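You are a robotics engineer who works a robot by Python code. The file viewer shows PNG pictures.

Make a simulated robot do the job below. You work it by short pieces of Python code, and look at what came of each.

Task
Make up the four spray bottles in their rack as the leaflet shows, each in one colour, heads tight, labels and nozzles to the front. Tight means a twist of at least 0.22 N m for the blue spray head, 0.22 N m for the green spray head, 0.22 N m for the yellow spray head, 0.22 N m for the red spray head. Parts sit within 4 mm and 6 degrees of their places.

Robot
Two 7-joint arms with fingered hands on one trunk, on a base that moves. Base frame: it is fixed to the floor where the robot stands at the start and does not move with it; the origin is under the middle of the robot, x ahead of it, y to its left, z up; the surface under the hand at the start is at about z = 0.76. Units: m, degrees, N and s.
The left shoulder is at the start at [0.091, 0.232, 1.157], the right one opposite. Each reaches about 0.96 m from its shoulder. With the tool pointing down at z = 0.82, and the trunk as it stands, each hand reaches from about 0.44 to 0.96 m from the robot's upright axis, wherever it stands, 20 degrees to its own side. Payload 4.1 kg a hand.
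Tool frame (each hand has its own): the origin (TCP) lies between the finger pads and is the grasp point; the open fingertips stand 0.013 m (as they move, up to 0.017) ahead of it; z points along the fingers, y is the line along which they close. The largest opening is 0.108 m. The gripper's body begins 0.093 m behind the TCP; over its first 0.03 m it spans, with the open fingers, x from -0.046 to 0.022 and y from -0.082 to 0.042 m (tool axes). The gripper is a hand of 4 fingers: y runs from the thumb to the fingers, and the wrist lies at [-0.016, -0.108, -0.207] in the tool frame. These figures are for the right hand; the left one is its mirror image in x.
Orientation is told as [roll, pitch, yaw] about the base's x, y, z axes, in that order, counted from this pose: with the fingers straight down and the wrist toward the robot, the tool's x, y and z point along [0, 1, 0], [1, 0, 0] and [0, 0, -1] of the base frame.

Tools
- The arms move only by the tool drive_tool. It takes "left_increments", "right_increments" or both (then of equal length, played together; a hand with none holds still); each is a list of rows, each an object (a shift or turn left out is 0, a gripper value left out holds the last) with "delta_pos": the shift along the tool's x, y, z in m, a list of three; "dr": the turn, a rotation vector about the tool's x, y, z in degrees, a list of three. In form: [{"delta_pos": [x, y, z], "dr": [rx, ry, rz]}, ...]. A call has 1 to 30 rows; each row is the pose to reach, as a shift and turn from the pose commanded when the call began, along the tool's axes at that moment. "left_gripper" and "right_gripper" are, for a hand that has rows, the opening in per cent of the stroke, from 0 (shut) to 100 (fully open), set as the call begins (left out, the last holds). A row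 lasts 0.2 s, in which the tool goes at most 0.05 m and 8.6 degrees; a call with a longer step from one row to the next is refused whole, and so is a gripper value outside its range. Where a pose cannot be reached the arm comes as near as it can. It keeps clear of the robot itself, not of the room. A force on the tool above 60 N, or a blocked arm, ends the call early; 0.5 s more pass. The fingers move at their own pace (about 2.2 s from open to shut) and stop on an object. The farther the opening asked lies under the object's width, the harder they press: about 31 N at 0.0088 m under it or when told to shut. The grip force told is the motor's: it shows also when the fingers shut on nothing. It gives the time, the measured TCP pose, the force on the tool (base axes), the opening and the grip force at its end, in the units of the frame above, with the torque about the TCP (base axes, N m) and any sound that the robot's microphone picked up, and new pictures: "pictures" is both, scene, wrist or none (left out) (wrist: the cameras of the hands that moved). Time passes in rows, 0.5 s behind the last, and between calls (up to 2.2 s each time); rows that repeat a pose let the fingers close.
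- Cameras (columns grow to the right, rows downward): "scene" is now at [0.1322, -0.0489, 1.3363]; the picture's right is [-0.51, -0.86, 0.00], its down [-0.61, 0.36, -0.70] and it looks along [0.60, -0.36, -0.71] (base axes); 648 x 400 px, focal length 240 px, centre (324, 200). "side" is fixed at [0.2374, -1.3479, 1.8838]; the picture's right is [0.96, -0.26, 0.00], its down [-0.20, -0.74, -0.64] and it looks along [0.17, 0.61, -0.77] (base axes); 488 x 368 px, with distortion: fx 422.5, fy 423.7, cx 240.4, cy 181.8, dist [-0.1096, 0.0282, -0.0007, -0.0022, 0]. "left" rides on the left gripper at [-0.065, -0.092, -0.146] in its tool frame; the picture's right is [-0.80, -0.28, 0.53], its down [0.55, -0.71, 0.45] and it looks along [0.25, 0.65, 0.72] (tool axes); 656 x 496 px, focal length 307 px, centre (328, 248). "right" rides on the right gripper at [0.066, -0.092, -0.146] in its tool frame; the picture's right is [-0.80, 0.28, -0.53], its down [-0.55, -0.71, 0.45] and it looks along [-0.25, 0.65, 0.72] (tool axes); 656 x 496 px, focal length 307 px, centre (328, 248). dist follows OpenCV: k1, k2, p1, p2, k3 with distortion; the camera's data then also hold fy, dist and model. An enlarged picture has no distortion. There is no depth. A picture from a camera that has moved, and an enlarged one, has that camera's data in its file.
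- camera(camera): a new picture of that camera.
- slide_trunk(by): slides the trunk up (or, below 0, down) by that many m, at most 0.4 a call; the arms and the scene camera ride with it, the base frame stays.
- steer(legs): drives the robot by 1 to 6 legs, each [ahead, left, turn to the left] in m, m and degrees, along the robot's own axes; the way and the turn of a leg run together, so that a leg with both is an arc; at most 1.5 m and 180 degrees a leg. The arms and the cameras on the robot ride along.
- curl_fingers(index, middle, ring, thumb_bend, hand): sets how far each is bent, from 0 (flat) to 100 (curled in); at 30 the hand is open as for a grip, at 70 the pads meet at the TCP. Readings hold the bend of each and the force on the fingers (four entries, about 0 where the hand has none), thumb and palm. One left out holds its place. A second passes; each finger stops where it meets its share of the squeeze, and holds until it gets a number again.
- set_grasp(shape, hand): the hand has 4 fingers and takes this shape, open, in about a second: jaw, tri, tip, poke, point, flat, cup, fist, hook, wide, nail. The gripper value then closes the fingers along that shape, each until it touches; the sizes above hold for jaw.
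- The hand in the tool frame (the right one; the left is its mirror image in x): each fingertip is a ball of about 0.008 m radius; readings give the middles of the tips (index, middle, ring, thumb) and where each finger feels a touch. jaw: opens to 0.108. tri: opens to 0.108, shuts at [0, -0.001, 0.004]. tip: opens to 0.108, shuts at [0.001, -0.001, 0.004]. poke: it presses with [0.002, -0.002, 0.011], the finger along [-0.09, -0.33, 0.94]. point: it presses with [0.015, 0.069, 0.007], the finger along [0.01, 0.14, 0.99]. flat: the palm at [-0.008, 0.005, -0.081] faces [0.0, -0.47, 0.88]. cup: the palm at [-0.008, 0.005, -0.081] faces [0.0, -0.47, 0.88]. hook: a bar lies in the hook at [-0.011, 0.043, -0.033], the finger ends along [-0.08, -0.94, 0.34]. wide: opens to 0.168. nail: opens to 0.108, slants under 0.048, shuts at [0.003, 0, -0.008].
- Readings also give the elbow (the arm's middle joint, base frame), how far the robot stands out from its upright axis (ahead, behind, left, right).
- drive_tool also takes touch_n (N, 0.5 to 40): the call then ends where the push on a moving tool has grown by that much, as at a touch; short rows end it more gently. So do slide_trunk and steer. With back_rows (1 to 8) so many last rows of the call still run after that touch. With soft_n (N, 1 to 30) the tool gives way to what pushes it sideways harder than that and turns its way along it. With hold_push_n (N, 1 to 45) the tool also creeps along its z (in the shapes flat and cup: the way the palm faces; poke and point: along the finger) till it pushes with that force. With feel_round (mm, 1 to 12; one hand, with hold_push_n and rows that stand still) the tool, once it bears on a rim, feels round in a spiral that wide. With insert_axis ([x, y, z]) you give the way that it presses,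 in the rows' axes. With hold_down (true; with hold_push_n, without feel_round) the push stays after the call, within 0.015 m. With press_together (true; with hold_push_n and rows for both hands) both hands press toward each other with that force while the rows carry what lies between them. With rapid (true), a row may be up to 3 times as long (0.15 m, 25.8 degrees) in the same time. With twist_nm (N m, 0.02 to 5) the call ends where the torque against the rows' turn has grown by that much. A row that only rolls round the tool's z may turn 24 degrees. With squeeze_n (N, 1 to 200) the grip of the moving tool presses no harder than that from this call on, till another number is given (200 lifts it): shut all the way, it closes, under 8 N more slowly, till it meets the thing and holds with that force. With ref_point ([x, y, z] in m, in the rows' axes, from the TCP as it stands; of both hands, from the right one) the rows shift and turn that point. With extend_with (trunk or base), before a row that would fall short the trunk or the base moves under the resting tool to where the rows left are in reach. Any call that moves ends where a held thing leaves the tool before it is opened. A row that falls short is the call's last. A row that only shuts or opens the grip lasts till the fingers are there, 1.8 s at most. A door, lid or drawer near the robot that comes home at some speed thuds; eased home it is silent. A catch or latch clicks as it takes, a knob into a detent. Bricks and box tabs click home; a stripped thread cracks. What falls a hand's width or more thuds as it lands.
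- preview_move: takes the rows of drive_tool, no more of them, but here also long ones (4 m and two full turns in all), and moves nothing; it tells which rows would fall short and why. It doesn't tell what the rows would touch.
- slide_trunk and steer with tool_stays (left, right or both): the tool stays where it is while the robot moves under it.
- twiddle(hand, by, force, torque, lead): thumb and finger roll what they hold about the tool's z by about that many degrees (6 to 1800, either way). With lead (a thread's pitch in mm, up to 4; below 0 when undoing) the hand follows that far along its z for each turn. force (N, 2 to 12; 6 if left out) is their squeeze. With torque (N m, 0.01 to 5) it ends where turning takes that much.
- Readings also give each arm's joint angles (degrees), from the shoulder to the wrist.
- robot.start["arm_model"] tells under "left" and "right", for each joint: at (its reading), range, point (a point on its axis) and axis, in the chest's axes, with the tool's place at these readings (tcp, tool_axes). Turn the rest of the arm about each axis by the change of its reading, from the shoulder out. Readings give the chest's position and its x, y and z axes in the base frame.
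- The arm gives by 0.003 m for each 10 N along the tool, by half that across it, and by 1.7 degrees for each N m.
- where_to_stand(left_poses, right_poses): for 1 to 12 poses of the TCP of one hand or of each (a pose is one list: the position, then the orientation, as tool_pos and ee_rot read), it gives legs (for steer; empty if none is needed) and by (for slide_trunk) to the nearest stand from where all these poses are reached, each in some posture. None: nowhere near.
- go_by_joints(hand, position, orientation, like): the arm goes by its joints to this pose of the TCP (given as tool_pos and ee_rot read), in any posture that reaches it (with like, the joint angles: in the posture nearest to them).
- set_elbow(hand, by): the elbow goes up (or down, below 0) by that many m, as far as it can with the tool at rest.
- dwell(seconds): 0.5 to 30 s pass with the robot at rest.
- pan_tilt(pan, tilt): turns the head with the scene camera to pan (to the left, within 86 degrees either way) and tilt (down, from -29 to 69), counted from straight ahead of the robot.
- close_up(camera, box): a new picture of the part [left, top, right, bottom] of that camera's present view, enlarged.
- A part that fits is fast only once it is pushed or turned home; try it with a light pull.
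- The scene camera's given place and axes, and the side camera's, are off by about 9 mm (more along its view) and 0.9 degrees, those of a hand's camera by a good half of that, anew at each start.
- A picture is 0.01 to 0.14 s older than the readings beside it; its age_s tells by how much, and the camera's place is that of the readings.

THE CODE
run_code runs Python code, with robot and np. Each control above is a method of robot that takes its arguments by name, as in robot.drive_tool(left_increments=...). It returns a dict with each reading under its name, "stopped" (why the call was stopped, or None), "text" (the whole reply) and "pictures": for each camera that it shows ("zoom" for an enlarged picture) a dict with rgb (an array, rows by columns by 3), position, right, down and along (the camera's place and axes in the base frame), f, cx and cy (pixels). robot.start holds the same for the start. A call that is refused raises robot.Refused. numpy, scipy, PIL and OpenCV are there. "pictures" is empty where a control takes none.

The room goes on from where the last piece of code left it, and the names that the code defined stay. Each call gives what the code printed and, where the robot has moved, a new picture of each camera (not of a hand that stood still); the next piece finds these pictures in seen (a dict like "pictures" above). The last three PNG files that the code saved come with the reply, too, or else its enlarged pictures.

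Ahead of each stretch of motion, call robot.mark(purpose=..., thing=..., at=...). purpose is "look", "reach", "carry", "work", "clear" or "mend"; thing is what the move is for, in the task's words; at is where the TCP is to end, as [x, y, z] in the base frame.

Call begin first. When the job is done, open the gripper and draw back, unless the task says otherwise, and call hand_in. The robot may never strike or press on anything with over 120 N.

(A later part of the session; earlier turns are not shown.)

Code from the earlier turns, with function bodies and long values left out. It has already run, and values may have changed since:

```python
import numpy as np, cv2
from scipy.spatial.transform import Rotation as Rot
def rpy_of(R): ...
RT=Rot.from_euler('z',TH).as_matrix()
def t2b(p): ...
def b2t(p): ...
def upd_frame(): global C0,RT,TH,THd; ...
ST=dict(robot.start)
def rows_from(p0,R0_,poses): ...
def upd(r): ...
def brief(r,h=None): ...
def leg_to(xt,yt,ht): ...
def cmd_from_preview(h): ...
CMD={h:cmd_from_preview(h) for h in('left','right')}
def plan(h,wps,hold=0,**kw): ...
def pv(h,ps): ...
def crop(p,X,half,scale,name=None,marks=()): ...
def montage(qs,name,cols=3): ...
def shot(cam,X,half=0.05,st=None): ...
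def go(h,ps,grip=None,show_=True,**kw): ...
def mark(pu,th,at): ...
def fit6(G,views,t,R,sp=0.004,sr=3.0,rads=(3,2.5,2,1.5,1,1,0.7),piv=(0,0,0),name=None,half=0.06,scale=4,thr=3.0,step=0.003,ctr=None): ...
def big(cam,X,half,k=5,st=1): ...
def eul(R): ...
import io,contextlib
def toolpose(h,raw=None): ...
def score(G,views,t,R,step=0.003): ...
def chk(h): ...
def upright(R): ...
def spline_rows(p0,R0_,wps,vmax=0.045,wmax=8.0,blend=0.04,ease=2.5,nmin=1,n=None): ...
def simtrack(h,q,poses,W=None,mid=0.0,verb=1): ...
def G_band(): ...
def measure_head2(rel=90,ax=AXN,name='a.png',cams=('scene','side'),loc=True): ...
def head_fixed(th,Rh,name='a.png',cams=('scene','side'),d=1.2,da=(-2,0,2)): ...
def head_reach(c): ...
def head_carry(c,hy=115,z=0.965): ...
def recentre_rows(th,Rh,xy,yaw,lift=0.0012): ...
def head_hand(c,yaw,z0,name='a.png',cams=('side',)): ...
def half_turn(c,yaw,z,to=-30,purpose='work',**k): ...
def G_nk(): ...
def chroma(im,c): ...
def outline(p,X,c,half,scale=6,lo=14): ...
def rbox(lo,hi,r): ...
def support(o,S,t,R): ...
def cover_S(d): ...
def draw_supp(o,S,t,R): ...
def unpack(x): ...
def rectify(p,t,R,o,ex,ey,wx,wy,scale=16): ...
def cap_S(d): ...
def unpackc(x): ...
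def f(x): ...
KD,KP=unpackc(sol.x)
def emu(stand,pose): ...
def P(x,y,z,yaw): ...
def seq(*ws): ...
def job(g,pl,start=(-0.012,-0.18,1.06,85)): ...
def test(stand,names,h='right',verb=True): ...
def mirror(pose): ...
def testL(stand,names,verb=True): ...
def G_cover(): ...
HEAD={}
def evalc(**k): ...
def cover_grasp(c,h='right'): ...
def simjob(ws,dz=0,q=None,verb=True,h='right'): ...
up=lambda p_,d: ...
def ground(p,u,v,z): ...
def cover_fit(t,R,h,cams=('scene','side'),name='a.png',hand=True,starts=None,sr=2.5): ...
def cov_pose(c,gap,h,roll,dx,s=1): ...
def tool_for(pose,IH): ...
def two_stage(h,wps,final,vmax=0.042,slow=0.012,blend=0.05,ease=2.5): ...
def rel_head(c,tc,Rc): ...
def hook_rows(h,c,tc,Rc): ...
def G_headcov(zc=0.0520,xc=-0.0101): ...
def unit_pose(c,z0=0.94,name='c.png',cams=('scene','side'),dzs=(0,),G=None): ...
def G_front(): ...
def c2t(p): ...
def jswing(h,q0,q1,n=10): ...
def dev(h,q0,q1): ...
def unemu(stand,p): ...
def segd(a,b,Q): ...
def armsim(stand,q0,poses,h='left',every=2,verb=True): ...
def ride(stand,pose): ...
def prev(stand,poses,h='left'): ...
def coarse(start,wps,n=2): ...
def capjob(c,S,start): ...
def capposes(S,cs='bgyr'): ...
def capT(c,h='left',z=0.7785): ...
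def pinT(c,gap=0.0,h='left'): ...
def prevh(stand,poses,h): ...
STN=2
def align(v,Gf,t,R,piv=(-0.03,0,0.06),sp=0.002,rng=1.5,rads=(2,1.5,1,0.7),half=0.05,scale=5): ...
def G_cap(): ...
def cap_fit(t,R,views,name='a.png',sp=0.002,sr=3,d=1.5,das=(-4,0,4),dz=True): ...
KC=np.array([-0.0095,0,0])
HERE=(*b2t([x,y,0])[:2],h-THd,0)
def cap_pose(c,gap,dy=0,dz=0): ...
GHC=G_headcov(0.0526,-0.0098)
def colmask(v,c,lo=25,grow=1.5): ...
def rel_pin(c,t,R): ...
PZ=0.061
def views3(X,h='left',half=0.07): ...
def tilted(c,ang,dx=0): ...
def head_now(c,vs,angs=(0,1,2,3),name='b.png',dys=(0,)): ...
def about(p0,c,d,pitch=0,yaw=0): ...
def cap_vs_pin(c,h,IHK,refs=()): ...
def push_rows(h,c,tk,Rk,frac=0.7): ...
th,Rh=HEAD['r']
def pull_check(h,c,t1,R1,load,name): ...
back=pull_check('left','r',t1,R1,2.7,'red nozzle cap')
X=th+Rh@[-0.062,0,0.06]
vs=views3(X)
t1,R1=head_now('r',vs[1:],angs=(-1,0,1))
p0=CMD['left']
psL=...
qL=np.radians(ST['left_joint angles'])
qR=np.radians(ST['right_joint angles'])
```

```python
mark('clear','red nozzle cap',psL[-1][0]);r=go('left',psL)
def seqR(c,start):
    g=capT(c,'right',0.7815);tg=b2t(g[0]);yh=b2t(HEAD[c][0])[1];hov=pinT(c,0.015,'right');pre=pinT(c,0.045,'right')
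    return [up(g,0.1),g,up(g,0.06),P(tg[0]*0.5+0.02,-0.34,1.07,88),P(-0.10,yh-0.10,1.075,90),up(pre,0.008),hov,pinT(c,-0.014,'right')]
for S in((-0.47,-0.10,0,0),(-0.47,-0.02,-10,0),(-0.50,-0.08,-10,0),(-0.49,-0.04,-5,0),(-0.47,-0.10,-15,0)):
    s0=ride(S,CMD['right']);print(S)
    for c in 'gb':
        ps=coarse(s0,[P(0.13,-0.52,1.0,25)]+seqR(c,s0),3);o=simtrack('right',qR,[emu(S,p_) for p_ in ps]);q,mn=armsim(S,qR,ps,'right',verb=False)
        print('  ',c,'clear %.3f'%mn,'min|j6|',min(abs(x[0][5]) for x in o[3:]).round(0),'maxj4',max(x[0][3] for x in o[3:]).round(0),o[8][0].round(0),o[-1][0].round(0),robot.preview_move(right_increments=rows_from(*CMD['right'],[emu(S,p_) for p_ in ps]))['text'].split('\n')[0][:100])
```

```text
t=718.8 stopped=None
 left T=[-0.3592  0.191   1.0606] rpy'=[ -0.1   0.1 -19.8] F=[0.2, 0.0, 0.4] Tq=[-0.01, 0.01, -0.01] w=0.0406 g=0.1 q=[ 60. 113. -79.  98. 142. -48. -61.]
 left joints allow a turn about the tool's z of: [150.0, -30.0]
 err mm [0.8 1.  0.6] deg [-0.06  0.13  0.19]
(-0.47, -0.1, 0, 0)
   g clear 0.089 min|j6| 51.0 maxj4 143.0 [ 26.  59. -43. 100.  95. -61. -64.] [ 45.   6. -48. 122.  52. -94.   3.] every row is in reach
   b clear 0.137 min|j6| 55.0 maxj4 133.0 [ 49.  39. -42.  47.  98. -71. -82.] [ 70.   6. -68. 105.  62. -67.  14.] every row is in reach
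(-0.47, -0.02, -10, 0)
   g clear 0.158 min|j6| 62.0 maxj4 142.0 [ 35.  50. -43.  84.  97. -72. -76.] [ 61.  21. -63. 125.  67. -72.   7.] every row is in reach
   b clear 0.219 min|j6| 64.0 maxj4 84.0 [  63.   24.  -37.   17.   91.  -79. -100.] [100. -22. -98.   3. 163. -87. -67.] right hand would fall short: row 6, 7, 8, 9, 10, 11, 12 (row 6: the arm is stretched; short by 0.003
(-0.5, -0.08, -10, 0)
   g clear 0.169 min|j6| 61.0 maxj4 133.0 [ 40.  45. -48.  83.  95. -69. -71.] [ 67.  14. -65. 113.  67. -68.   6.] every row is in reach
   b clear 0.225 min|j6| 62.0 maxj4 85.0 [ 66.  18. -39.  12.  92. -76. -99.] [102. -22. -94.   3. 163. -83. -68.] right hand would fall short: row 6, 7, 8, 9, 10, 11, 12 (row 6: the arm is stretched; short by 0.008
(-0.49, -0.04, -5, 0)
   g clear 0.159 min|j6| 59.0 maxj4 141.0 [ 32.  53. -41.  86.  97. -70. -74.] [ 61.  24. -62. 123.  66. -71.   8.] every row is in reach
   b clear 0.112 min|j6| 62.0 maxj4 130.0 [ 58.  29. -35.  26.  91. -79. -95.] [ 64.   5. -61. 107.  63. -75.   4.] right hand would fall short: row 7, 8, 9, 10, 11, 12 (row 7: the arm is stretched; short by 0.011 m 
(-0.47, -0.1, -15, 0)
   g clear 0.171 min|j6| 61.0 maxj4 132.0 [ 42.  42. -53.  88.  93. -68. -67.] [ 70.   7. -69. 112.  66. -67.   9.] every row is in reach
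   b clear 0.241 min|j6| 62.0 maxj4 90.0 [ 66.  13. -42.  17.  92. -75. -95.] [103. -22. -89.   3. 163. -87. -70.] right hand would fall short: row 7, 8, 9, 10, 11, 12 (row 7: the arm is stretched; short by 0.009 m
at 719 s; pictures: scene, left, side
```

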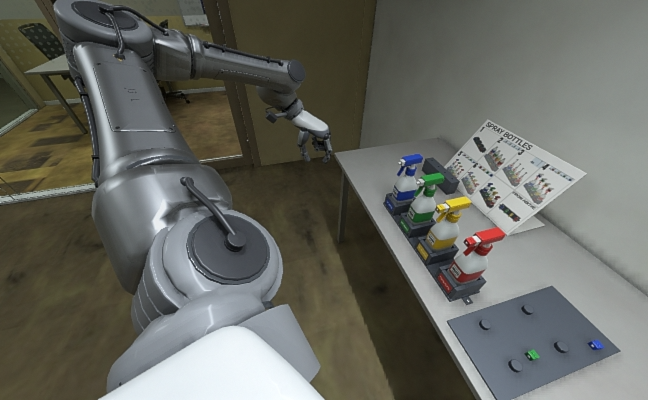

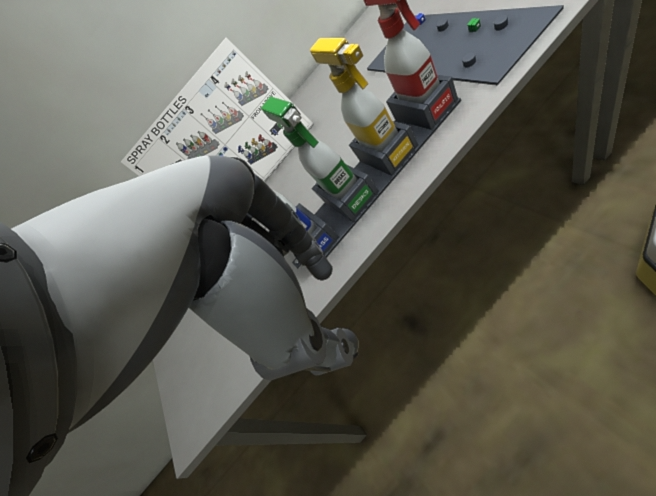

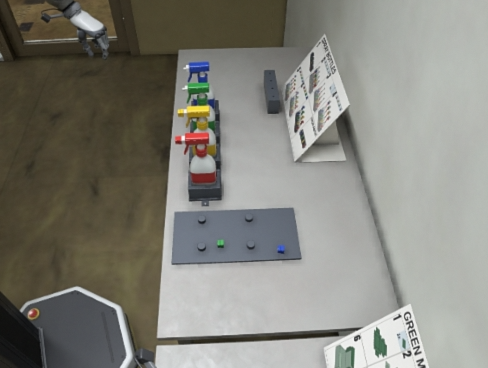

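```python
def seqR(c,start):
    g=capT(c,'right',0.7815);tg=b2t(g[0]);yh=b2t(HEAD[c][0])[1];hov=pinT(c,0.015,'right');pre=pinT(c,0.04,'right')
    return [up(g,0.1),g,up(g,0.06),P(max(tg[0],0.11),-0.33,1.06,88),P(0.07,yh-0.12,1.08,90),P(-0.075,yh,1.075,90),up(pre,0.012),hov,pinT(c,-0.014,'right')]
for S in((-0.49,-0.10,0,0),(-0.50,-0.12,3,0),(-0.48,-0.08,-3,0),(-0.50,-0.14,-3,0)):
    s0=ride(S,CMD['right']);print(S)
    for c in 'gb':
        ps=coarse(s0,[P(0.13,-0.52,1.0,25)]+seqR(c,s0),3);o=simtrack('right',qR,[emu(S,p_) for p_ in ps]);q,mn=armsim(S,qR,ps,'right',verb=False)
        print('  ',c,'clear %.3f'%mn,'min|j6|',min(abs(x[0][5]) for x in o[3:]).round(0),'maxj4',max(x[0][3] for x in o[3:]).round(0),o[8][0].round(0),o[-1][0].round(0),robot.preview_move(right_increments=rows_from(*CMD['right'],[emu(S,p_) for p_ in ps]))['text'].split('\n')[0][:100])
```

```text
(-0.49, -0.1, 0, 0)
   g clear 0.161 min|j6| 53.0 maxj4 128.0 [ 28.  57. -43.  96.  95. -63. -65.] [ 64.  22. -65. 120.  62. -69.  15.] every row is in reach
   b clear 0.146 min|j6| 57.0 maxj4 110.0 [ 56.  33. -41.  29.  98. -74. -91.] [ 71.   6. -67. 102.  64. -65.  11.] every row is in reach
(-0.5, -0.12, 3, 0)
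   g clear 0.162 min|j6| 50.0 maxj4 127.0 [ 27.  59. -43.  97.  95. -60. -63.] [ 64.  23. -64. 119.  62. -68.  16.] every row is in reach
   b clear 0.149 min|j6| 55.0 maxj4 108.0 [ 52.  37. -41.  38.  98. -72. -85.] [ 72.   7. -67. 100.  64. -65.  11.] every row is in reach
(-0.48, -0.08, -3, 0)
   g clear 0.160 min|j6| 55.0 maxj4 130.0 [ 30.  55. -44.  94.  95. -65. -68.] [ 64.  21. -65. 122.  63. -69.  14.] every row is in reach
   b clear 0.221 min|j6| 58.0 maxj4 96.0 [ 61.  26. -35.  16.  91. -77. -99.] [ 101.  -21. -100.    3.  163.  -82.  -62.] every row is in reach
(-0.5, -0.14, -3, 0)
   g clear 0.171 min|j6| 56.0 maxj4 119.0 [ 35.  51. -49.  94.  92. -62. -61.] [ 69.  14. -67. 111.  64. -66.  13.] every row is in reach
   b clear 0.228 min|j6| 58.0 maxj4 97.0 [ 59.  25. -37.  27.  91. -74. -88.] [102. -22. -97.   3. 163. -78. -62.] every row is in reach
at 719 s; pictures: scene, side
```

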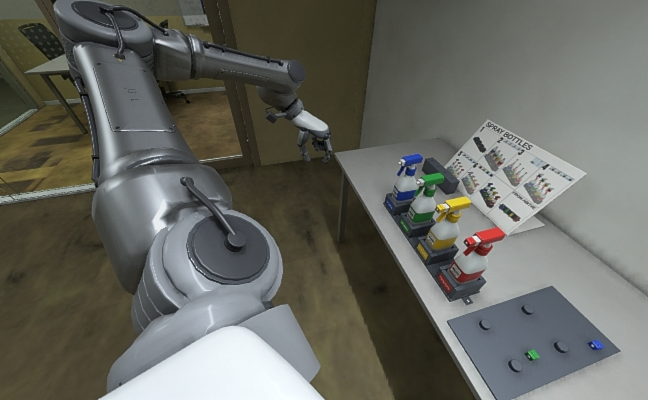

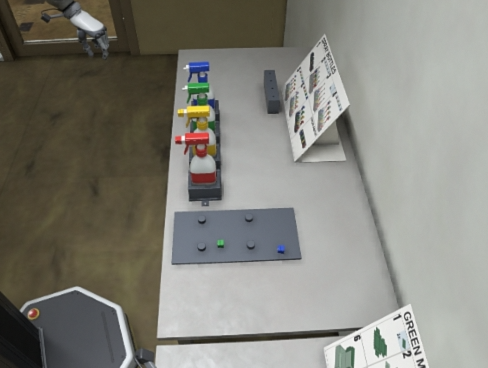

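```python
S3=(-0.485,-0.125,3,0);leg=leg_to(*S3[:3]);print(leg)
mark('reach','green nozzle cap',capT('g','right')[0])
r=upd(robot.steer(legs=[leg]));print(r['stopped'],r['t'],b2t([*r['robot x, y, heading'][:2],0]),r['robot x, y, heading'][2]-THd)
r=upd(robot.set_grasp(shape='tip',hand='right'));print(r['right_fingertips'])
for h in('left','right'):CMD[h]=cmd_from_preview(h);brief(r,h)
x,y,h=ST['robot x, y, heading'];HERE=(*b2t([x,y,0])[:2],h-THd,0)
```

```text
[0.1859883399459762, 0.40159562834418266, -15.89058051632716]
None 722.1 [-0.4898 -0.1252  0.    ] 3.99058051632716
[[-0.0001, 0.0613, 0.0034], [-0.0094, -0.0043, -0.0453], [-0.0264, -0.0074, -0.0569], [-0.0067, -0.0612, 0.0023]]
t=723.0 stopped=None
 left T=[-0.076   0.5334  1.0595] rpy'=[  0.    0.  -34.5] F=[-0.5, -0.1, -0.4] Tq=[0.01, -0.02, 0.0] w=0.0406 g=0.1 q=[ 60. 113. -79.  98. 142. -48. -61.]
t=723.0 stopped=None
 right T=[ 0.0433 -0.6466  1.0709] rpy'=[-0.2  0.1 -0.4] F=[-0.6, 1.0, 0.5] Tq=[-0.02, -0.01, 0.04] w=0.1013 g=0.0 q=[  5. 123. -37. 124.  62. -18.  60.]
at 723 s; pictures: scene, right, left, side
```

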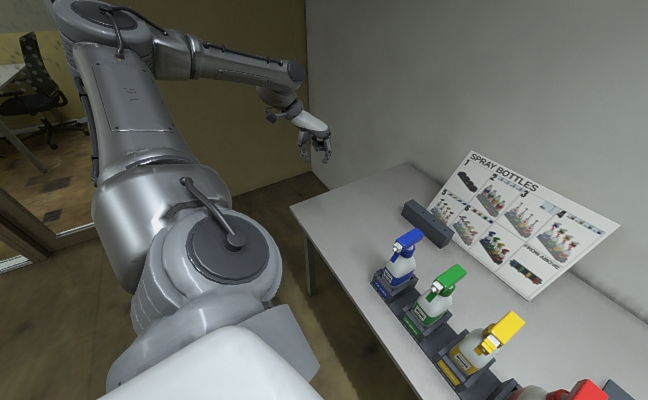

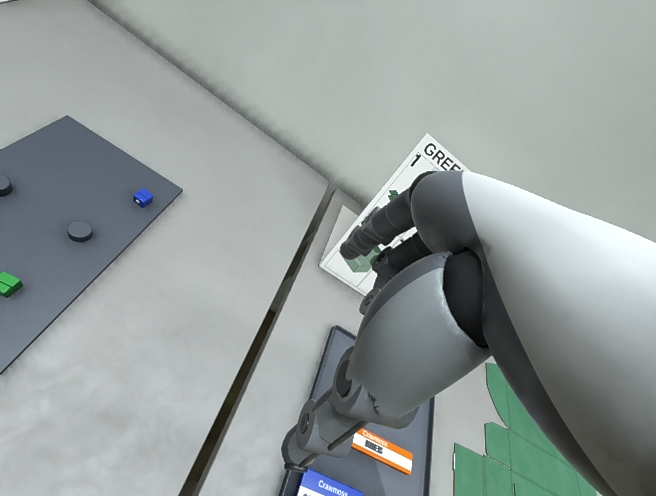

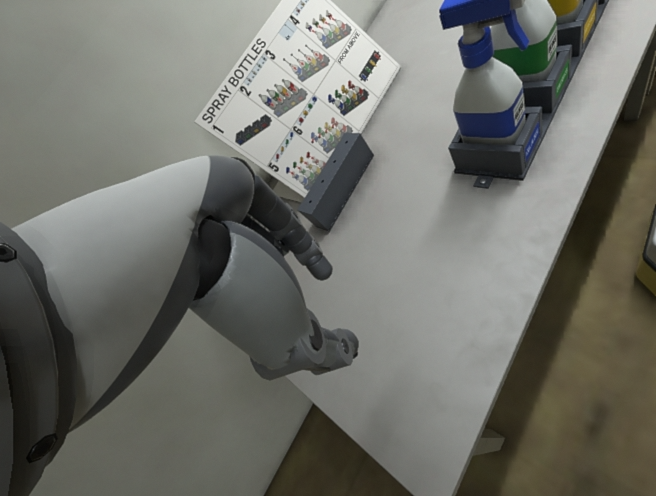

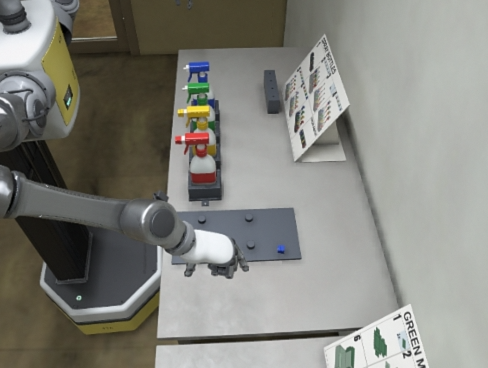

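```python
for c in 'ygb':
    t_,R_=HEAD[c];X=t_+R_@[-0.02,0,0.05]
    align(big('scene',X,0.06,6,STN),GHC,t_,upright(R_),piv=(-0.02,0,0.05));align(big('side',X,0.06,6,STN),GHC,t_,upright(R_),piv=(-0.02,0,0.05))
    print(c,b2t(t_),eul(R_));unit_pose(c,name='c.png' if c=='b' else ('b.png' if c=='g' else None))
qR=np.radians(ST['right_joint angles'])
g=capT('g','right',0.7818);g=(g[0]+g[1]@[-0.0015,0.0005,0],g[1]);print(b2t(g[0]))
ps=two_stage('right',[P(0.14,-0.53,1.0,22),up(g,0.11)],g,vmax=0.044,slow=0.012,blend=[0.08,0.04,0.03]);pv('right',ps);armsim(HERE,qR,ps,'right');
```

```text
align scene [1.5 0.  1.1] [74, 74, 74, 73, 48]
 align side [ 0.2 -0.1 -0.1] [98, 97, 97, 97, 97]
y [ 0.0007 -0.059   0.94  ] [0.   0.   0.57]
unit y [ 0.001  -0.0588  0.9398] [0.25 0.02 0.27]
 align scene [ 1.2 -0.4  0.8] [62, 61, 61, 61, 60]
 align side [-0.4 -0.1 -0.1] [94, 94, 93, 93, 93]
g [0.     0.0605 0.9397] [ 0.18 -0.29 -0.66]
unit g [-0.0002  0.06    0.9398] [-0.44 -0.03  0.38]
 align scene [ 1.3 -0.4  0.8] [85, 85, 85, 84, 84]
 align side [ 0.2 -0.1 -0.2] [108, 108, 108, 108, 108]
b [-0.0004  0.1808  0.94  ] [ 0.   -0.    2.99]
unit b [-0.0002  0.1802  0.9401] [-0.15  0.19  2.98]
[ 0.0489 -0.4033  0.7818]
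23 rows: every row is in reach
[ 0.054 -0.634  1.065] 2 [  1. 119. -30. 122.  67. -22.  53.] e0.000 el [-0.35 -0.69  1.44] d 0.467
[ 0.099 -0.578  1.03 ] 13 [ 12.  94. -23. 119.  69. -44.  32.] e0.000 el [-0.32 -0.73  1.29] d 0.464
[ 0.119 -0.526  0.994] 28 [ 21.  84. -29. 116.  74. -47.  14.] e0.000 el [-0.29 -0.72  1.23] d 0.453
[ 0.11  -0.489  0.965] 44 [ 23.  81. -32. 114.  83. -48.  -5.] e0.000 el [-0.27 -0.71  1.21] d 0.429
[ 0.089 -0.459  0.94 ] 60 [ 25.  77. -33. 114.  91. -51. -24.] e0.000 el [-0.26 -0.71  1.2 ] d 0.406
[ 0.069 -0.431  0.915] 75 [ 26.  74. -35. 113.  97. -56. -40.] e0.000 el [-0.25 -0.7   1.18] d 0.378
[ 0.052 -0.408  0.881] 87 [ 27.  69. -38. 111.  99. -61. -51.] e0.000 el [-0.23 -0.68  1.15] d 0.348
[ 0.049 -0.403  0.845] 90 [ 26.  66. -40. 108.  97. -60. -56.] e0.000 el [-0.23 -0.67  1.13] d 0.337
[ 0.049 -0.403  0.821] 90 [ 26.  64. -41. 105.  96. -59. -57.] e0.000 el [-0.23 -0.67  1.12] d 0.335
[ 0.049 -0.403  0.799] 90 [ 25.  62. -42. 103.  95. -59. -59.] e0.000 el [-0.23 -0.66  1.1 ] d 0.335
[ 0.049 -0.403  0.787] 90 [ 25.  61. -43. 101.  94. -58. -60.] e0.000 el [-0.23 -0.66  1.1 ] d 0.335
[ 0.049 -0.403  0.782] 90 [ 25.  61. -43. 101.  94. -58. -61.] e0.000 el [-0.23 -0.66  1.1 ] d 0.335
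at 736 s; pictures: scene, side, b.png, c.png
```

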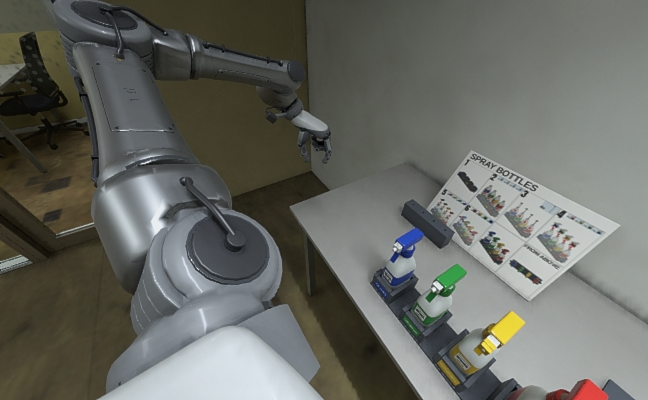

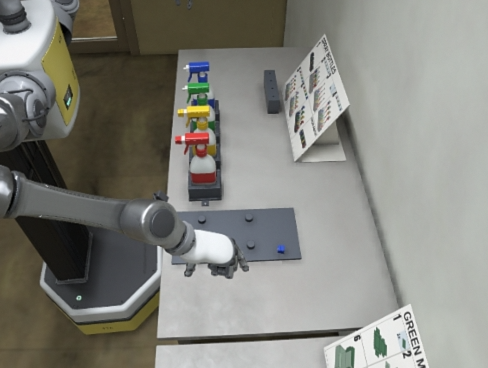

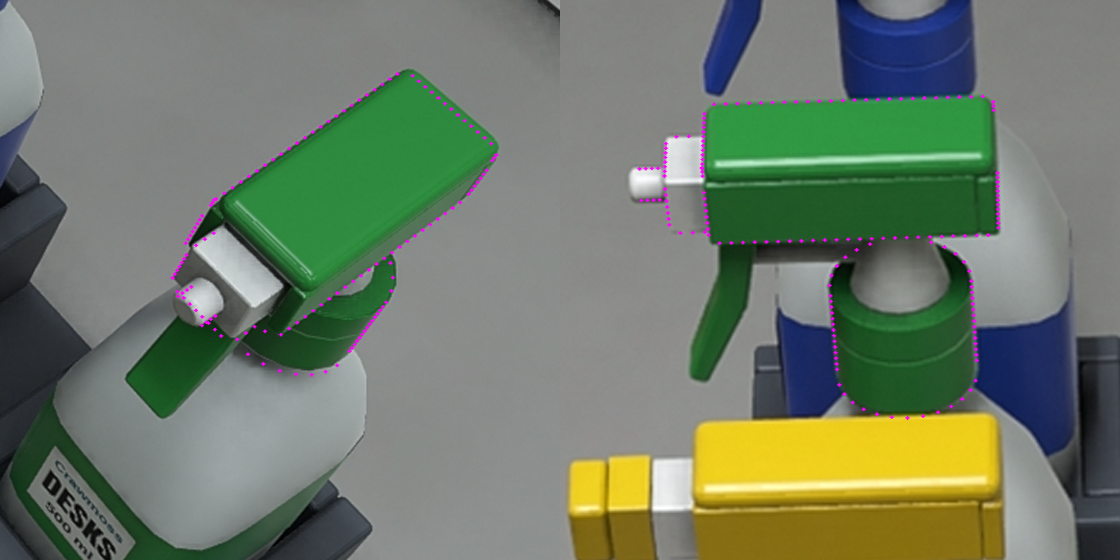

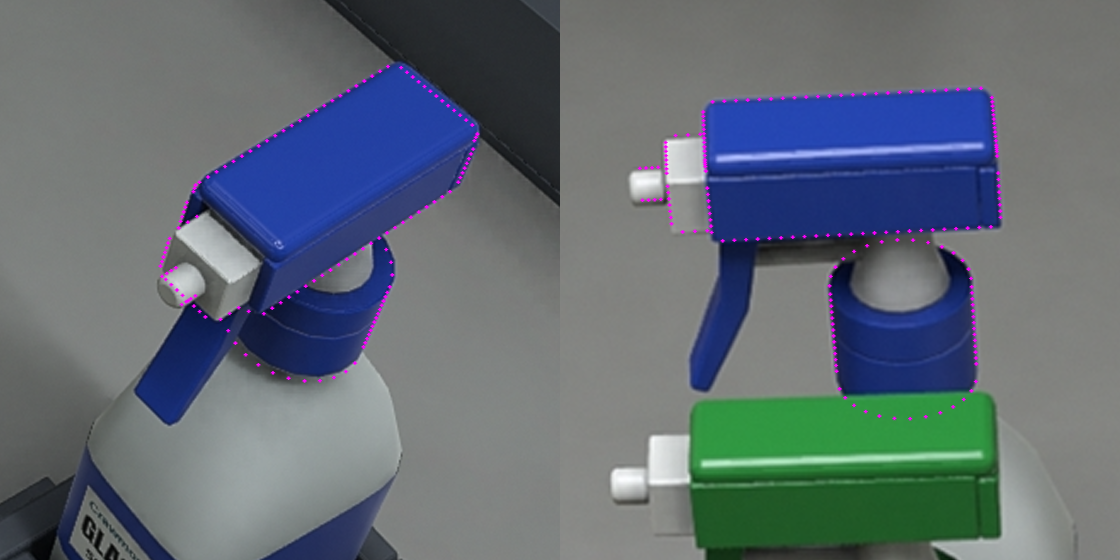

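```python
SB=RT@np.array([1.3,-0.25,0.95])*1e-3
for c in 'gb':
    t_,R_=HEAD[c];t1,R1=head_now(c,views3(t_+R_@[-0.02,0,0.05],'right')[1:],angs=(0,),dys=(-1,0,1),name=None);HEAD[c]=(t1*[1,1,0]+[0,0,0.94],upright(R1))
mark('reach','green nozzle cap',g[0]);r=go('right',ps,grip=36);chk('right');print(r['right_fingertips'])
t,R=KP['g'];v=shot('right',t+R@KC,0.035,STN)
tk,Rk=cap_fit(t+[0,0,0.0005],R,[v],sp=(0.003,0.003,0.0003),sr=(0.2,0.2,3),dz=False)
a,Ra=toolpose('right');print('cap centre in tool',(Ra.T@(tk+Rk@KC-a)*1e3).round(1))
```

```text
[190, 190, 190]
 fit n [104, 128] med 0.45 shift mm [-0.  0. -0.] rot [-0.  0.  0.] sd [0.1 0.1 0.1] [0.2 0.2 0.1]
head [-0.0003  0.0606  0.9397] [-0.04 -0.07  0.33]
[200, 200, 200]
 fit n [107, 130] med 0.39 shift mm [ 0.  0. -0.] rot [ 0.  0. -0.] sd [0.1 0.1 0.1] [0.2 0.2 0.2]
head [-0.0003  0.1811  0.9398] [0.41 0.12 2.89]
t=744.2 stopped=None
 right T=[ 0.0478 -0.403   0.7814] rpy'=[-0.1  0.  89.6] F=[0.0, -0.8, 1.8] Tq=[0.06, -0.02, -0.01] w=0.0385 g=0.1 q=[ 24.  61. -43. 103.  94. -57. -60.]
 right_touch: [[0.0023, 0.0277, 0.0133], None, None, None]
 right joints allow a turn about the tool's z of: [190.0, -200.0]
 err mm [-1.1  0.3 -0.4] deg [-0.   -0.1   0.04]
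 cam-cmd [-1.3  0.6 -0.8] [-0.17 -0.02  0.23] read-cmd [-1.1  0.3 -0.4] [-0.   -0.1   0.04]
[[0.0002, 0.0264, 0.0036], [-0.0095, -0.0048, -0.051], [-0.0262, -0.0073, -0.0604], [-0.002, -0.0282, 0.003]]
 scores [29, 29, 29, 29, 29, 29, 29, 29, 29, 29, 29, 29, 29, 15, 14]
 fit n [71] med 0.38 shift mm [-0.1 -0.1  0.1] rot [ 0.   0.  -0.1] sd [0.2 0.2 0.3] [0.2 0.2 1. ]
cap centre [ 0.0462 -0.4036  0.7749] [ 0.07  0.06 -0.68]
cap centre in tool [ 1.5 -0.9  6.2]
at 744 s; pictures: scene, right, side, a.png
```

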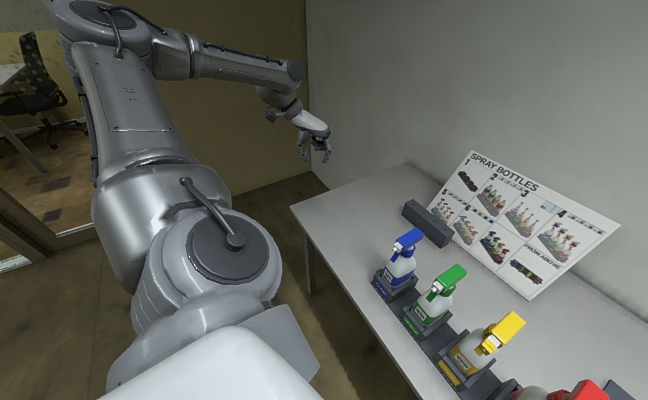

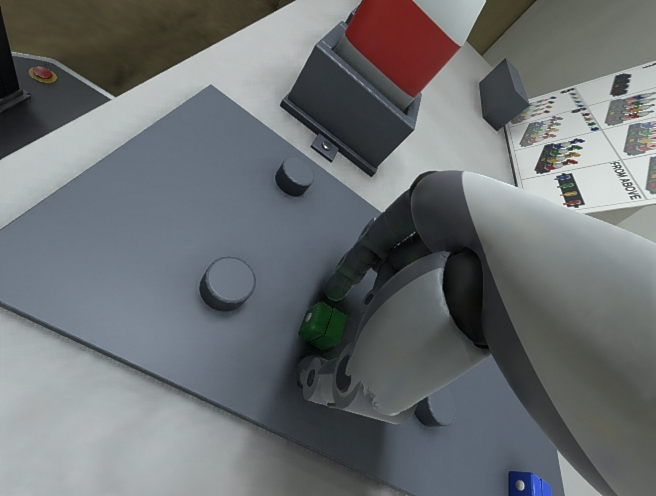

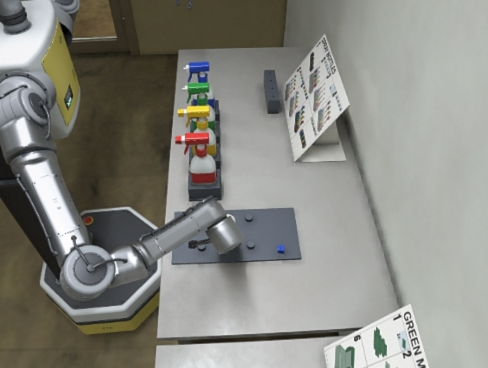

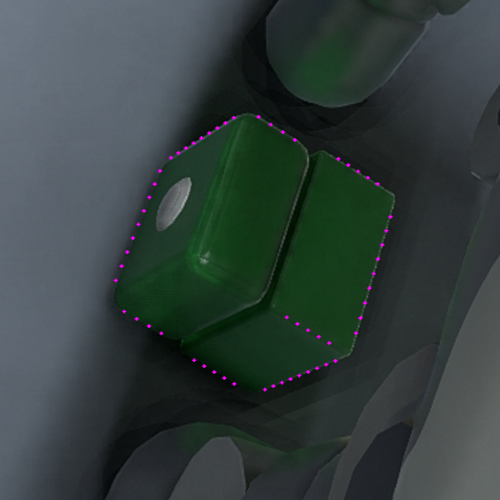

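```python
g2=up(CMD['right'],0.0005);mark('reach','green nozzle cap',g2[0]);r=go('right',[g2]*5,grip=0,squeeze_n=20);print(r['right_fingertips'])
v=shot('right',tk+Rk@KC,0.035,STN)
tk,Rk=cap_fit(tk,Rk,[v],sp=(0.003,0.003,0.0005),sr=(2,2,4),dz=False,das=(-8,-4,0,4,8))
DR_=np.diag([-1.,1,-1])
a,Ra=toolpose('right');cin=Ra.T@(tk+Rk@KC-a);rv=np.degrees(Rot.from_matrix(Ra.T@Rk@DR_).as_rotvec());print('cap centre in tool',(cin*1e3).round(1),rv)
RK=Rot.from_euler('z',rv[2],degrees=True).as_matrix()@DR_;IHK=(cin-RK@KC,RK)
def carryR(c,g2):
    hov=tool_for(cap_pose(c,0.015),IHK);pre=tool_for(cap_pose(c,0.04,dz=0.012),IHK);yh=b2t(hov[0])[1];tg=b2t(g2[0]);print(b2t(hov[0]),rpy_of(RT.T@hov[1]))
    return two_stage('right',[up(g2,0.06),(t2b([max(tg[0]-0.06,0.10),-0.35,1.07]),g2[1]),(t2b([0.06,yh-0.13,1.085]),hov[1]),(t2b([-0.085,yh-0.005,1.08]),hov[1]),pre],hov,vmax=0.046,slow=0.012,blend=[0.03,0.08,0.08,0.04,0.015,0.02]),hov
ps,hov=carryR('g',g2);qR=np.radians(ST['right_joint angles']);armsim(HERE,qR,ps,'right');pv('right',ps[:30])
```

```text
t=745.7 stopped=None
 right T=[ 0.0482 -0.4028  0.7817] rpy'=[ 0.   0.  89.6] F=[0.6, 0.8, 3.3] Tq=[0.06, -0.01, -0.02] w=0.0135 g=20.1 q=[ 24.  61. -43. 102.  94. -57. -60.]
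 left_mean force: [-0.19, 0.04, -0.02]
 right_mean force: [0.16, 1.17, 3.2]
 right_touch: [[0.0008, 0.0095, 0.0081], None, None, [-0.0002, -0.0106, 0.0032]]
 right joints allow a turn about the tool's z of: [190.0, -200.0]
 err mm [-0.7  0.5 -0.6] deg [0.   0.   0.04]
[[0.0007, 0.0127, 0.0037], [-0.0089, -0.0038, -0.0519], [-0.0271, -0.0075, -0.061], [0.0, -0.016, 0.0029]]
 scores [22, 22, 22, 22, 22, 22, 22, 22, 22, 22, 22, 22, 22, 22, 22, 21, 21, 21, 21, 21, 21, 21, 21, 21, 21]
 fit n [61] med 0.48 shift mm [-0. -0. -0.] rot [-0.   0.4  0.1] sd [0.2 0.3 0.4] [1.  1.2 1. ]
cap centre [ 0.0466 -0.4033  0.7749] [-0.01  1.59  3.76]
cap centre in tool [ 2.6 -0.6  6.2] [-0.0015  1.6013 -4.0477]
[-0.0771  0.0606  1.0072] [ 0.     0.    86.279]
[ 0.049 -0.403  0.8  ] 90 [ 25.  63. -42. 104.  95. -58. -59.] e0.000 el [-0.23 -0.66  1.11] d 0.335
[ 0.058 -0.394  0.881] 90 [ 29.  67. -39. 110.  99. -62. -52.] e0.000 el [-0.22 -0.67  1.14] d 0.336
[ 0.077 -0.374  0.967] 90 [ 37.  69. -36. 113. 103. -68. -45.] e0.000 el [-0.19 -0.67  1.18] d 0.351
[ 0.092 -0.34   1.047] 89 [ 47.  68. -35. 113. 106. -73. -37.] e0.000 el [-0.16 -0.66  1.21] d 0.373
[ 0.087 -0.257  1.075] 88 [ 54.  62. -39. 117. 100. -72. -23.] e0.000 el [-0.12 -0.62  1.2 ] d 0.339
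[ 0.074 -0.168  1.08 ] 87 [ 59.  53. -44. 120.  91. -71. -10.] e0.000 el [-0.08 -0.57  1.19] d 0.300
[ 0.051 -0.082  1.083] 87 [ 64.  43. -49. 121.  83. -71.   3.] e0.000 el [-0.04 -0.5   1.19] d 0.270
[-0.006 -0.012  1.083] 86 [ 67.  34. -54. 125.  73. -73.  16.] e0.000 el [-0.02 -0.45  1.18] d 0.247
[-0.072  0.044  1.077] 86 [ 69.  25. -59. 128.  64. -75.  29.] e0.000 el [-0.02 -0.38  1.17] d 0.218
[-0.099  0.06   1.03 ] 86 [ 65.  22. -66. 129.  55. -75.  31.] e0.000 el [-0.03 -0.37  1.13] d 0.176
[-0.086  0.061  1.011] 86 [ 64.  22. -67. 126.  55. -73.  28.] e0.000 el [-0.03 -0.37  1.12] d 0.164
[-0.079  0.061  1.008] 86 [ 63.  22. -67. 125.  55. -72.  27.] e0.000 el [-0.03 -0.38  1.12] d 0.162
[-0.077  0.061  1.007] 86 [ 63.  22. -67. 125.  55. -72.  27.] e0.000 el [-0.03 -0.38  1.12] d 0.162
24 rows: every row is in reach
at 746 s; pictures: scene, right, side, a.png
```

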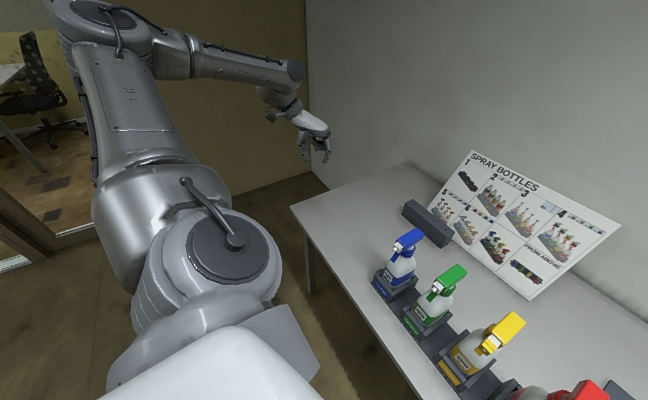

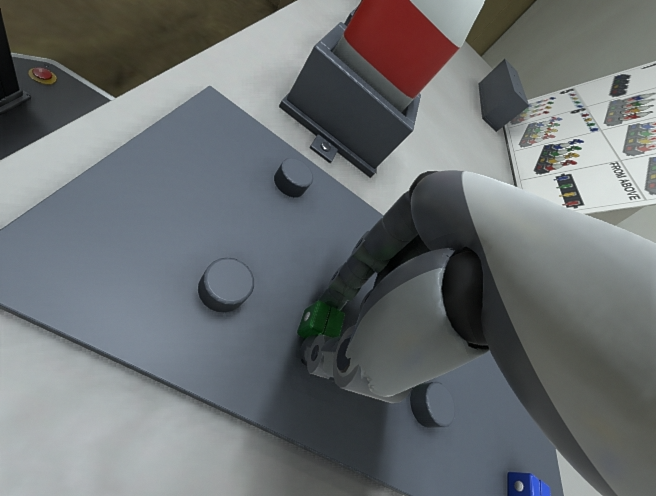

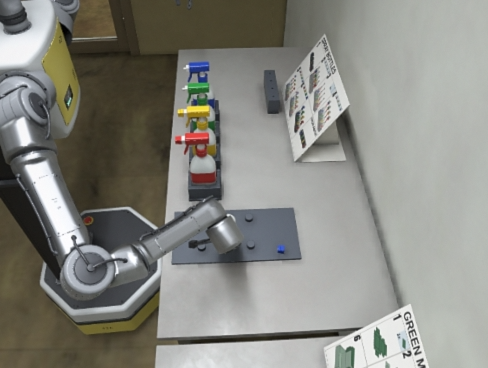

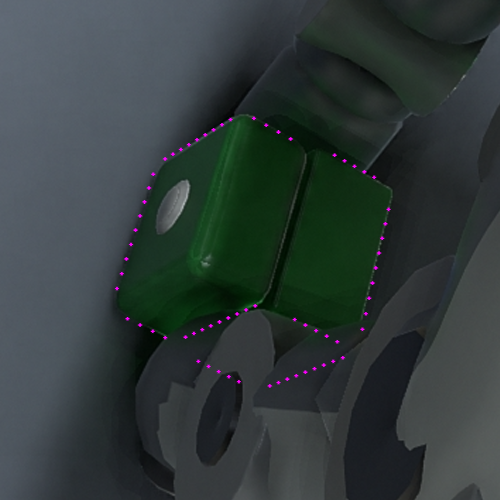

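```python
mark('carry','green nozzle cap',hov[0]);r=go('right',ps);chk('right');print(r['right_fingertips'])
tk,Rk,va=cap_vs_pin('g','right',IHK,'b')
```

```text
t=751.7 stopped=None
 right T=[-0.077   0.0603  1.0043] rpy'=[ 0.1  0.1 86.3] F=[0.2, 0.4, 0.1] Tq=[-0.02, -0.02, -0.03] w=0.0122 g=20.0 q=[ 63.  22. -67. 126.  54. -72.  27.]
 right_touch: [[0.0008, 0.0089, 0.0043], None, None, [0.0003, -0.0087, 0.0026]]
 right joints allow a turn about the tool's z of: [120.0, -210.0]
 err mm [ 0.  -0.3 -2.9] deg [-0.09  0.11  0.01]
 cam-cmd [ 0.2 -0.4 -2.4] [-0.17  0.04  0.1 ] read-cmd [ 0.  -0.3 -2.9] [-0.09  0.11  0.01]
[[0.0007, 0.0127, 0.0037], [-0.009, -0.0018, -0.063], [-0.027, -0.0034, -0.0711], [-0.0009, -0.0146, 0.0031]]
 align right [ 0.9 -1.2  0.1] [48, 48, 47, 40, 21]
 align scene [ 0.6 -0.   0.5] [21, 20, 20, 19, 13]
 align side [-0.  -0.2 -0.3] [103, 103, 103, 103, 102]
 align scene [ 1.3 -0.6  0.7] [86, 86, 86, 86, 86]
 socket rel. pin root mm [-14.9  -0.3  -2.1] rot [-0.1  0.   0.1]
 scores [34, 33, 32, 32, 32, 31, 31, 31, 31, 31, 30, 30, 30, 30, 30, 30, 29, 29, 28, 24, 19]
 fit n [58, 61] med 0.95 shift mm [0. 0. 0.] rot [ 0.9 -1.   0.2] sd [0.2 0.1 0.4] [0.9 1.2 0.8]
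cap centre [-0.0796  0.0619  0.9998] [ 3.25 -2.23  3.74]
 socket rel. pin root mm [-15.    2.3  -0.9] rot [ 3.3 -2.2  3.4]
at 752 s; pictures: scene, right, side, b.png, a.png
```

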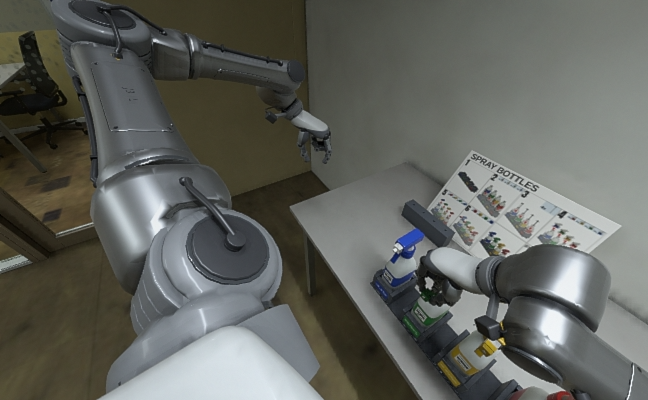

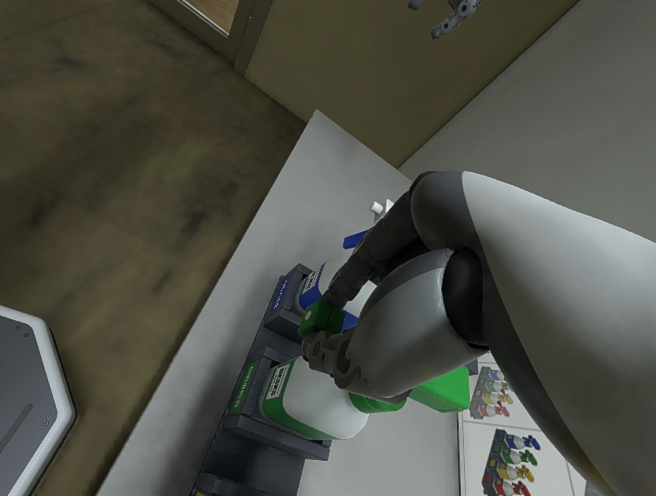

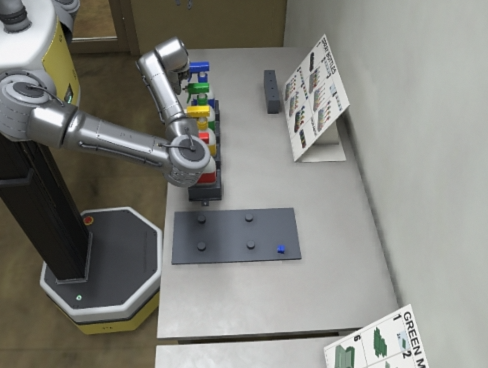

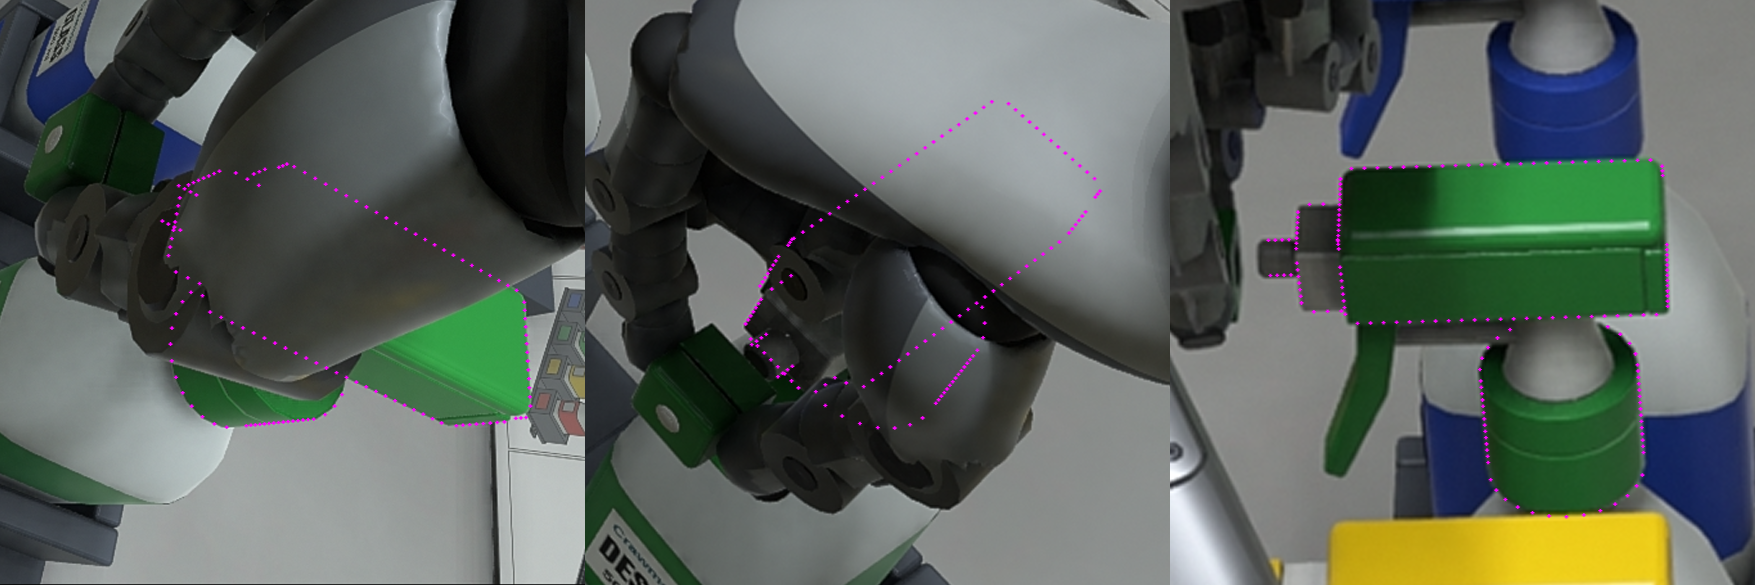

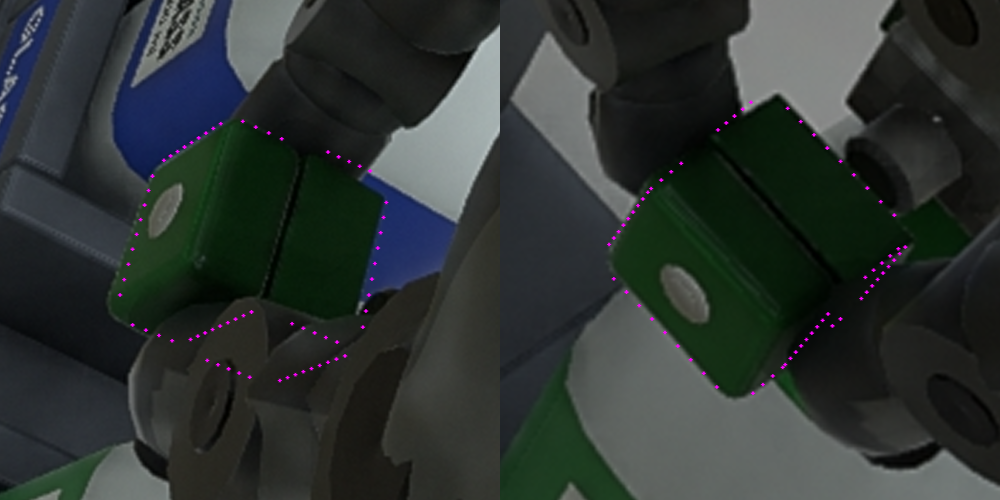

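```python
def bright(v,gain=3.0):
    w=dict(v);w.pop('sm',None);f=np.asarray(v['rgb']).astype(np.float32)/255;w['rgb']=np.uint8(np.clip((f*gain/(1+(gain-1)*f)),0,1)*255);return w
def cap_fit2(t,R,views,name='a.png',n=60,seed=0,sr=4,dr=(6,5,5)):
    G=G_cap();g_=np.random.default_rng(seed);best=[]
    for i in range(n):
        Q=Rot.from_rotvec(RT@np.radians(g_.normal(size=3)*dr*(i>0))).as_matrix();cc=t+R@KC+g_.normal(size=3)*0.0012*(i>0)
        with contextlib.redirect_stdout(io.StringIO()):t2,R2=fit6(G,views,cc-Q@R@KC,Q@R,piv=KC,sp=0.002,sr=sr,rads=(1.5,1.2,1,0.7),step=0.0015)
        best.append((score(G,views,t2,R2,0.0015),t2,R2))
    best.sort(key=lambda x:-x[0]);print([round(b[0]) for b in best[:12]])
    t,R=fit6(G,views,best[0][1],best[0][2],piv=KC,sp=0.002,sr=sr,rads=(0.7,0.7),step=0.0015,name=name,half=0.02,scale=16,ctr=KC);return t,R,best
th,Rh=HEAD['g'];Xc=tk+Rk@KC
sc=big('scene',Xc,0.04,6,STN);sc['position']=sc['position']-RT@np.array([1.3,-0.45,0.8])*1e-3
hv=shot('right',Xc,0.03,STN);hv['position']=hv['position']-RT@np.array([0.9,-1.2,0.1])*1e-3
vb=[bright(hv,4),bright(sc,4)]
tk,Rk,best=cap_fit2(tk,Rk,vb)
for b in best[:5]:rel_pin('g',b[1],b[2])
a,Ra=toolpose('right');print((Ra.T@(tk+Rk@KC-a)*1e3).round(1))
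```

```text
[100, 100, 99, 99, 99, 99, 99, 98, 98, 98, 98, 97]
 fit n [59, 80] med 0.62 shift mm [ 0.1  0.1 -0.2] rot [-0.9  0.3 -0.1] sd [0.2 0.1 0.3] [0.7 1.2 0.7]
 socket rel. pin root mm [-14.6   2.3  -2.6] rot [ 2.1 -1.8 -0.1]
 socket rel. pin root mm [-14.6   2.4  -2.8] rot [ 1.7 -1.3  0.3]
 socket rel. pin root mm [-14.6   2.5  -2.7] rot [ 1.6 -1.8  0.6]
 socket rel. pin root mm [-14.6   2.4  -2.9] rot [ 1.  -0.9 -0. ]
 socket rel. pin root mm [-14.6   2.5  -2.7] rot [ 1.7 -1.9  0.7]
[2.5 2.2 6.9]
at 752 s; pictures: a.png
```

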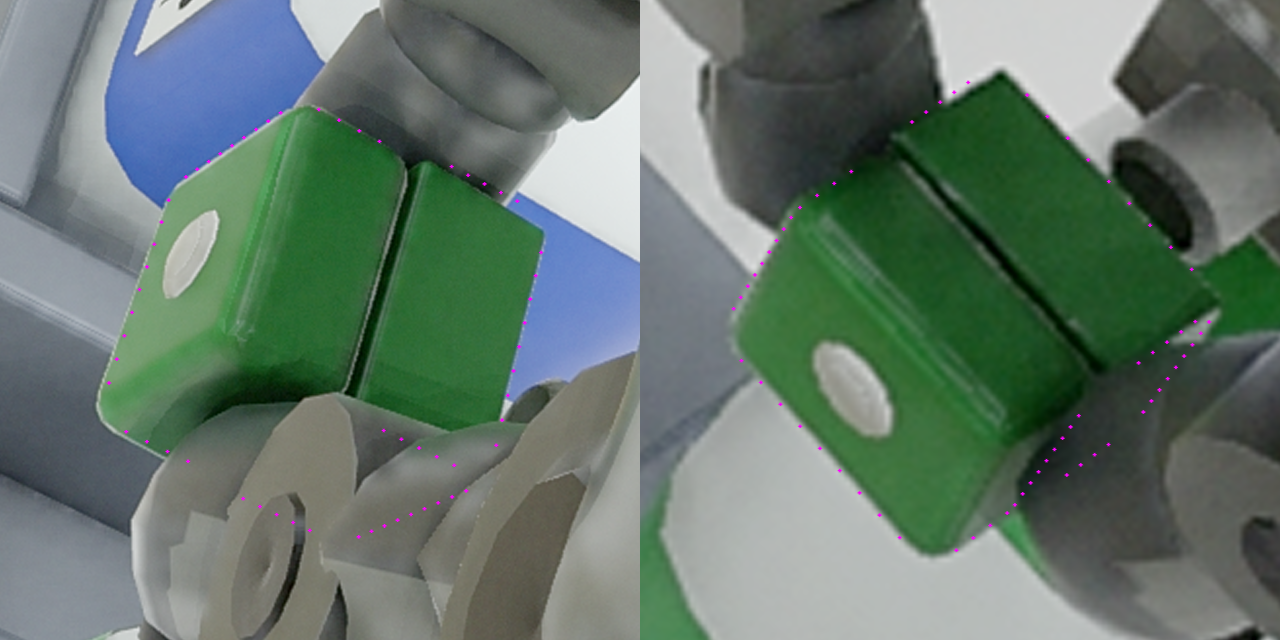

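```python
out=[]
for v,nm in zip(vb,('a.png','b.png')):
    t_,R_,best=cap_fit2(tk,Rk,[v],name=nm,n=40,sr=6);rel_pin('g',t_,R_);ray=t_-v['position'];ray/=np.linalg.norm(ray);print(RT.T@ray);out.append((t_,R_,ray))
a,Ra=toolpose('right');print('hand view in tool',(Ra.T@(out[0][0]+RT@np.array([0.9,-1.2,0.1])*1e-3+out[0][1]@KC-a)*1e3).round(1))
an=np.linspace(0,2*np.pi,24,endpoint=False);Ru=upright(Rh)
pin=[th+Ru@[-0.0549-x,rr*np.cos(a_),PZ+rr*np.sin(a_)] for x,rr in((0,0.0038),(0.0078,0.0038),(0.009,0.0027)) for a_ in an]
bar=[th+Ru@[-0.0549,y,z] for y in(-0.0089,0.0089) for z in np.linspace(0.0527,0.0685,9)]+[th+Ru@[-0.0549,y,z] for z in(0.0527,0.0685) for y in np.linspace(-0.0089,0.0089,9)]
sd=big('side',Xc,0.04,6,STN);t_,R_,_=out[0];capc=[t_+R_@[0,y,z] for y in(-0.009,0.009) for z in np.linspace(-0.009,0.009,9)]+[t_+R_@[0,y,z] for z in(-0.009,0.009) for y in np.linspace(-0.009,0.009,9)]
montage([crop(v,th+Ru@[-0.063,0,PZ],0.02,16,marks=[pin,bar,capc]) for v in(vb[1],bright(sd,4))],'c.png',2)
```

```text
[49, 48, 48, 48, 48, 48, 47, 47, 47, 46, 46, 46]
 fit n [57] med 0.37 shift mm [ 0.  0. -0.] rot [-0.1  0.1  0.1] sd [0.4 0.5 0.9] [1.2 1.5 1.3]
 socket rel. pin root mm [-15.    1.4  -2.3] rot [ 1.4 -1.1 -1.5]
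[ 0.4197  0.4241 -0.8025]
[59, 59, 58, 58, 57, 57, 56, 56, 55, 55, 55, 55]
 fit n [77] med 0.40 shift mm [ 0.5  0.2 -0.9] rot [ 0.5 -0.6  0.3] sd [1.  0.3 1.5] [0.9 2.3 0.9]
 socket rel. pin root mm [-13.6   1.8  -4. ] rot [-1.7 -2.1 -3.7]
[ 0.5396  0.1533 -0.8278]
hand view in tool [2.  0.3 6.2]
at 752 s; pictures: a.png, b.png, c.png
```

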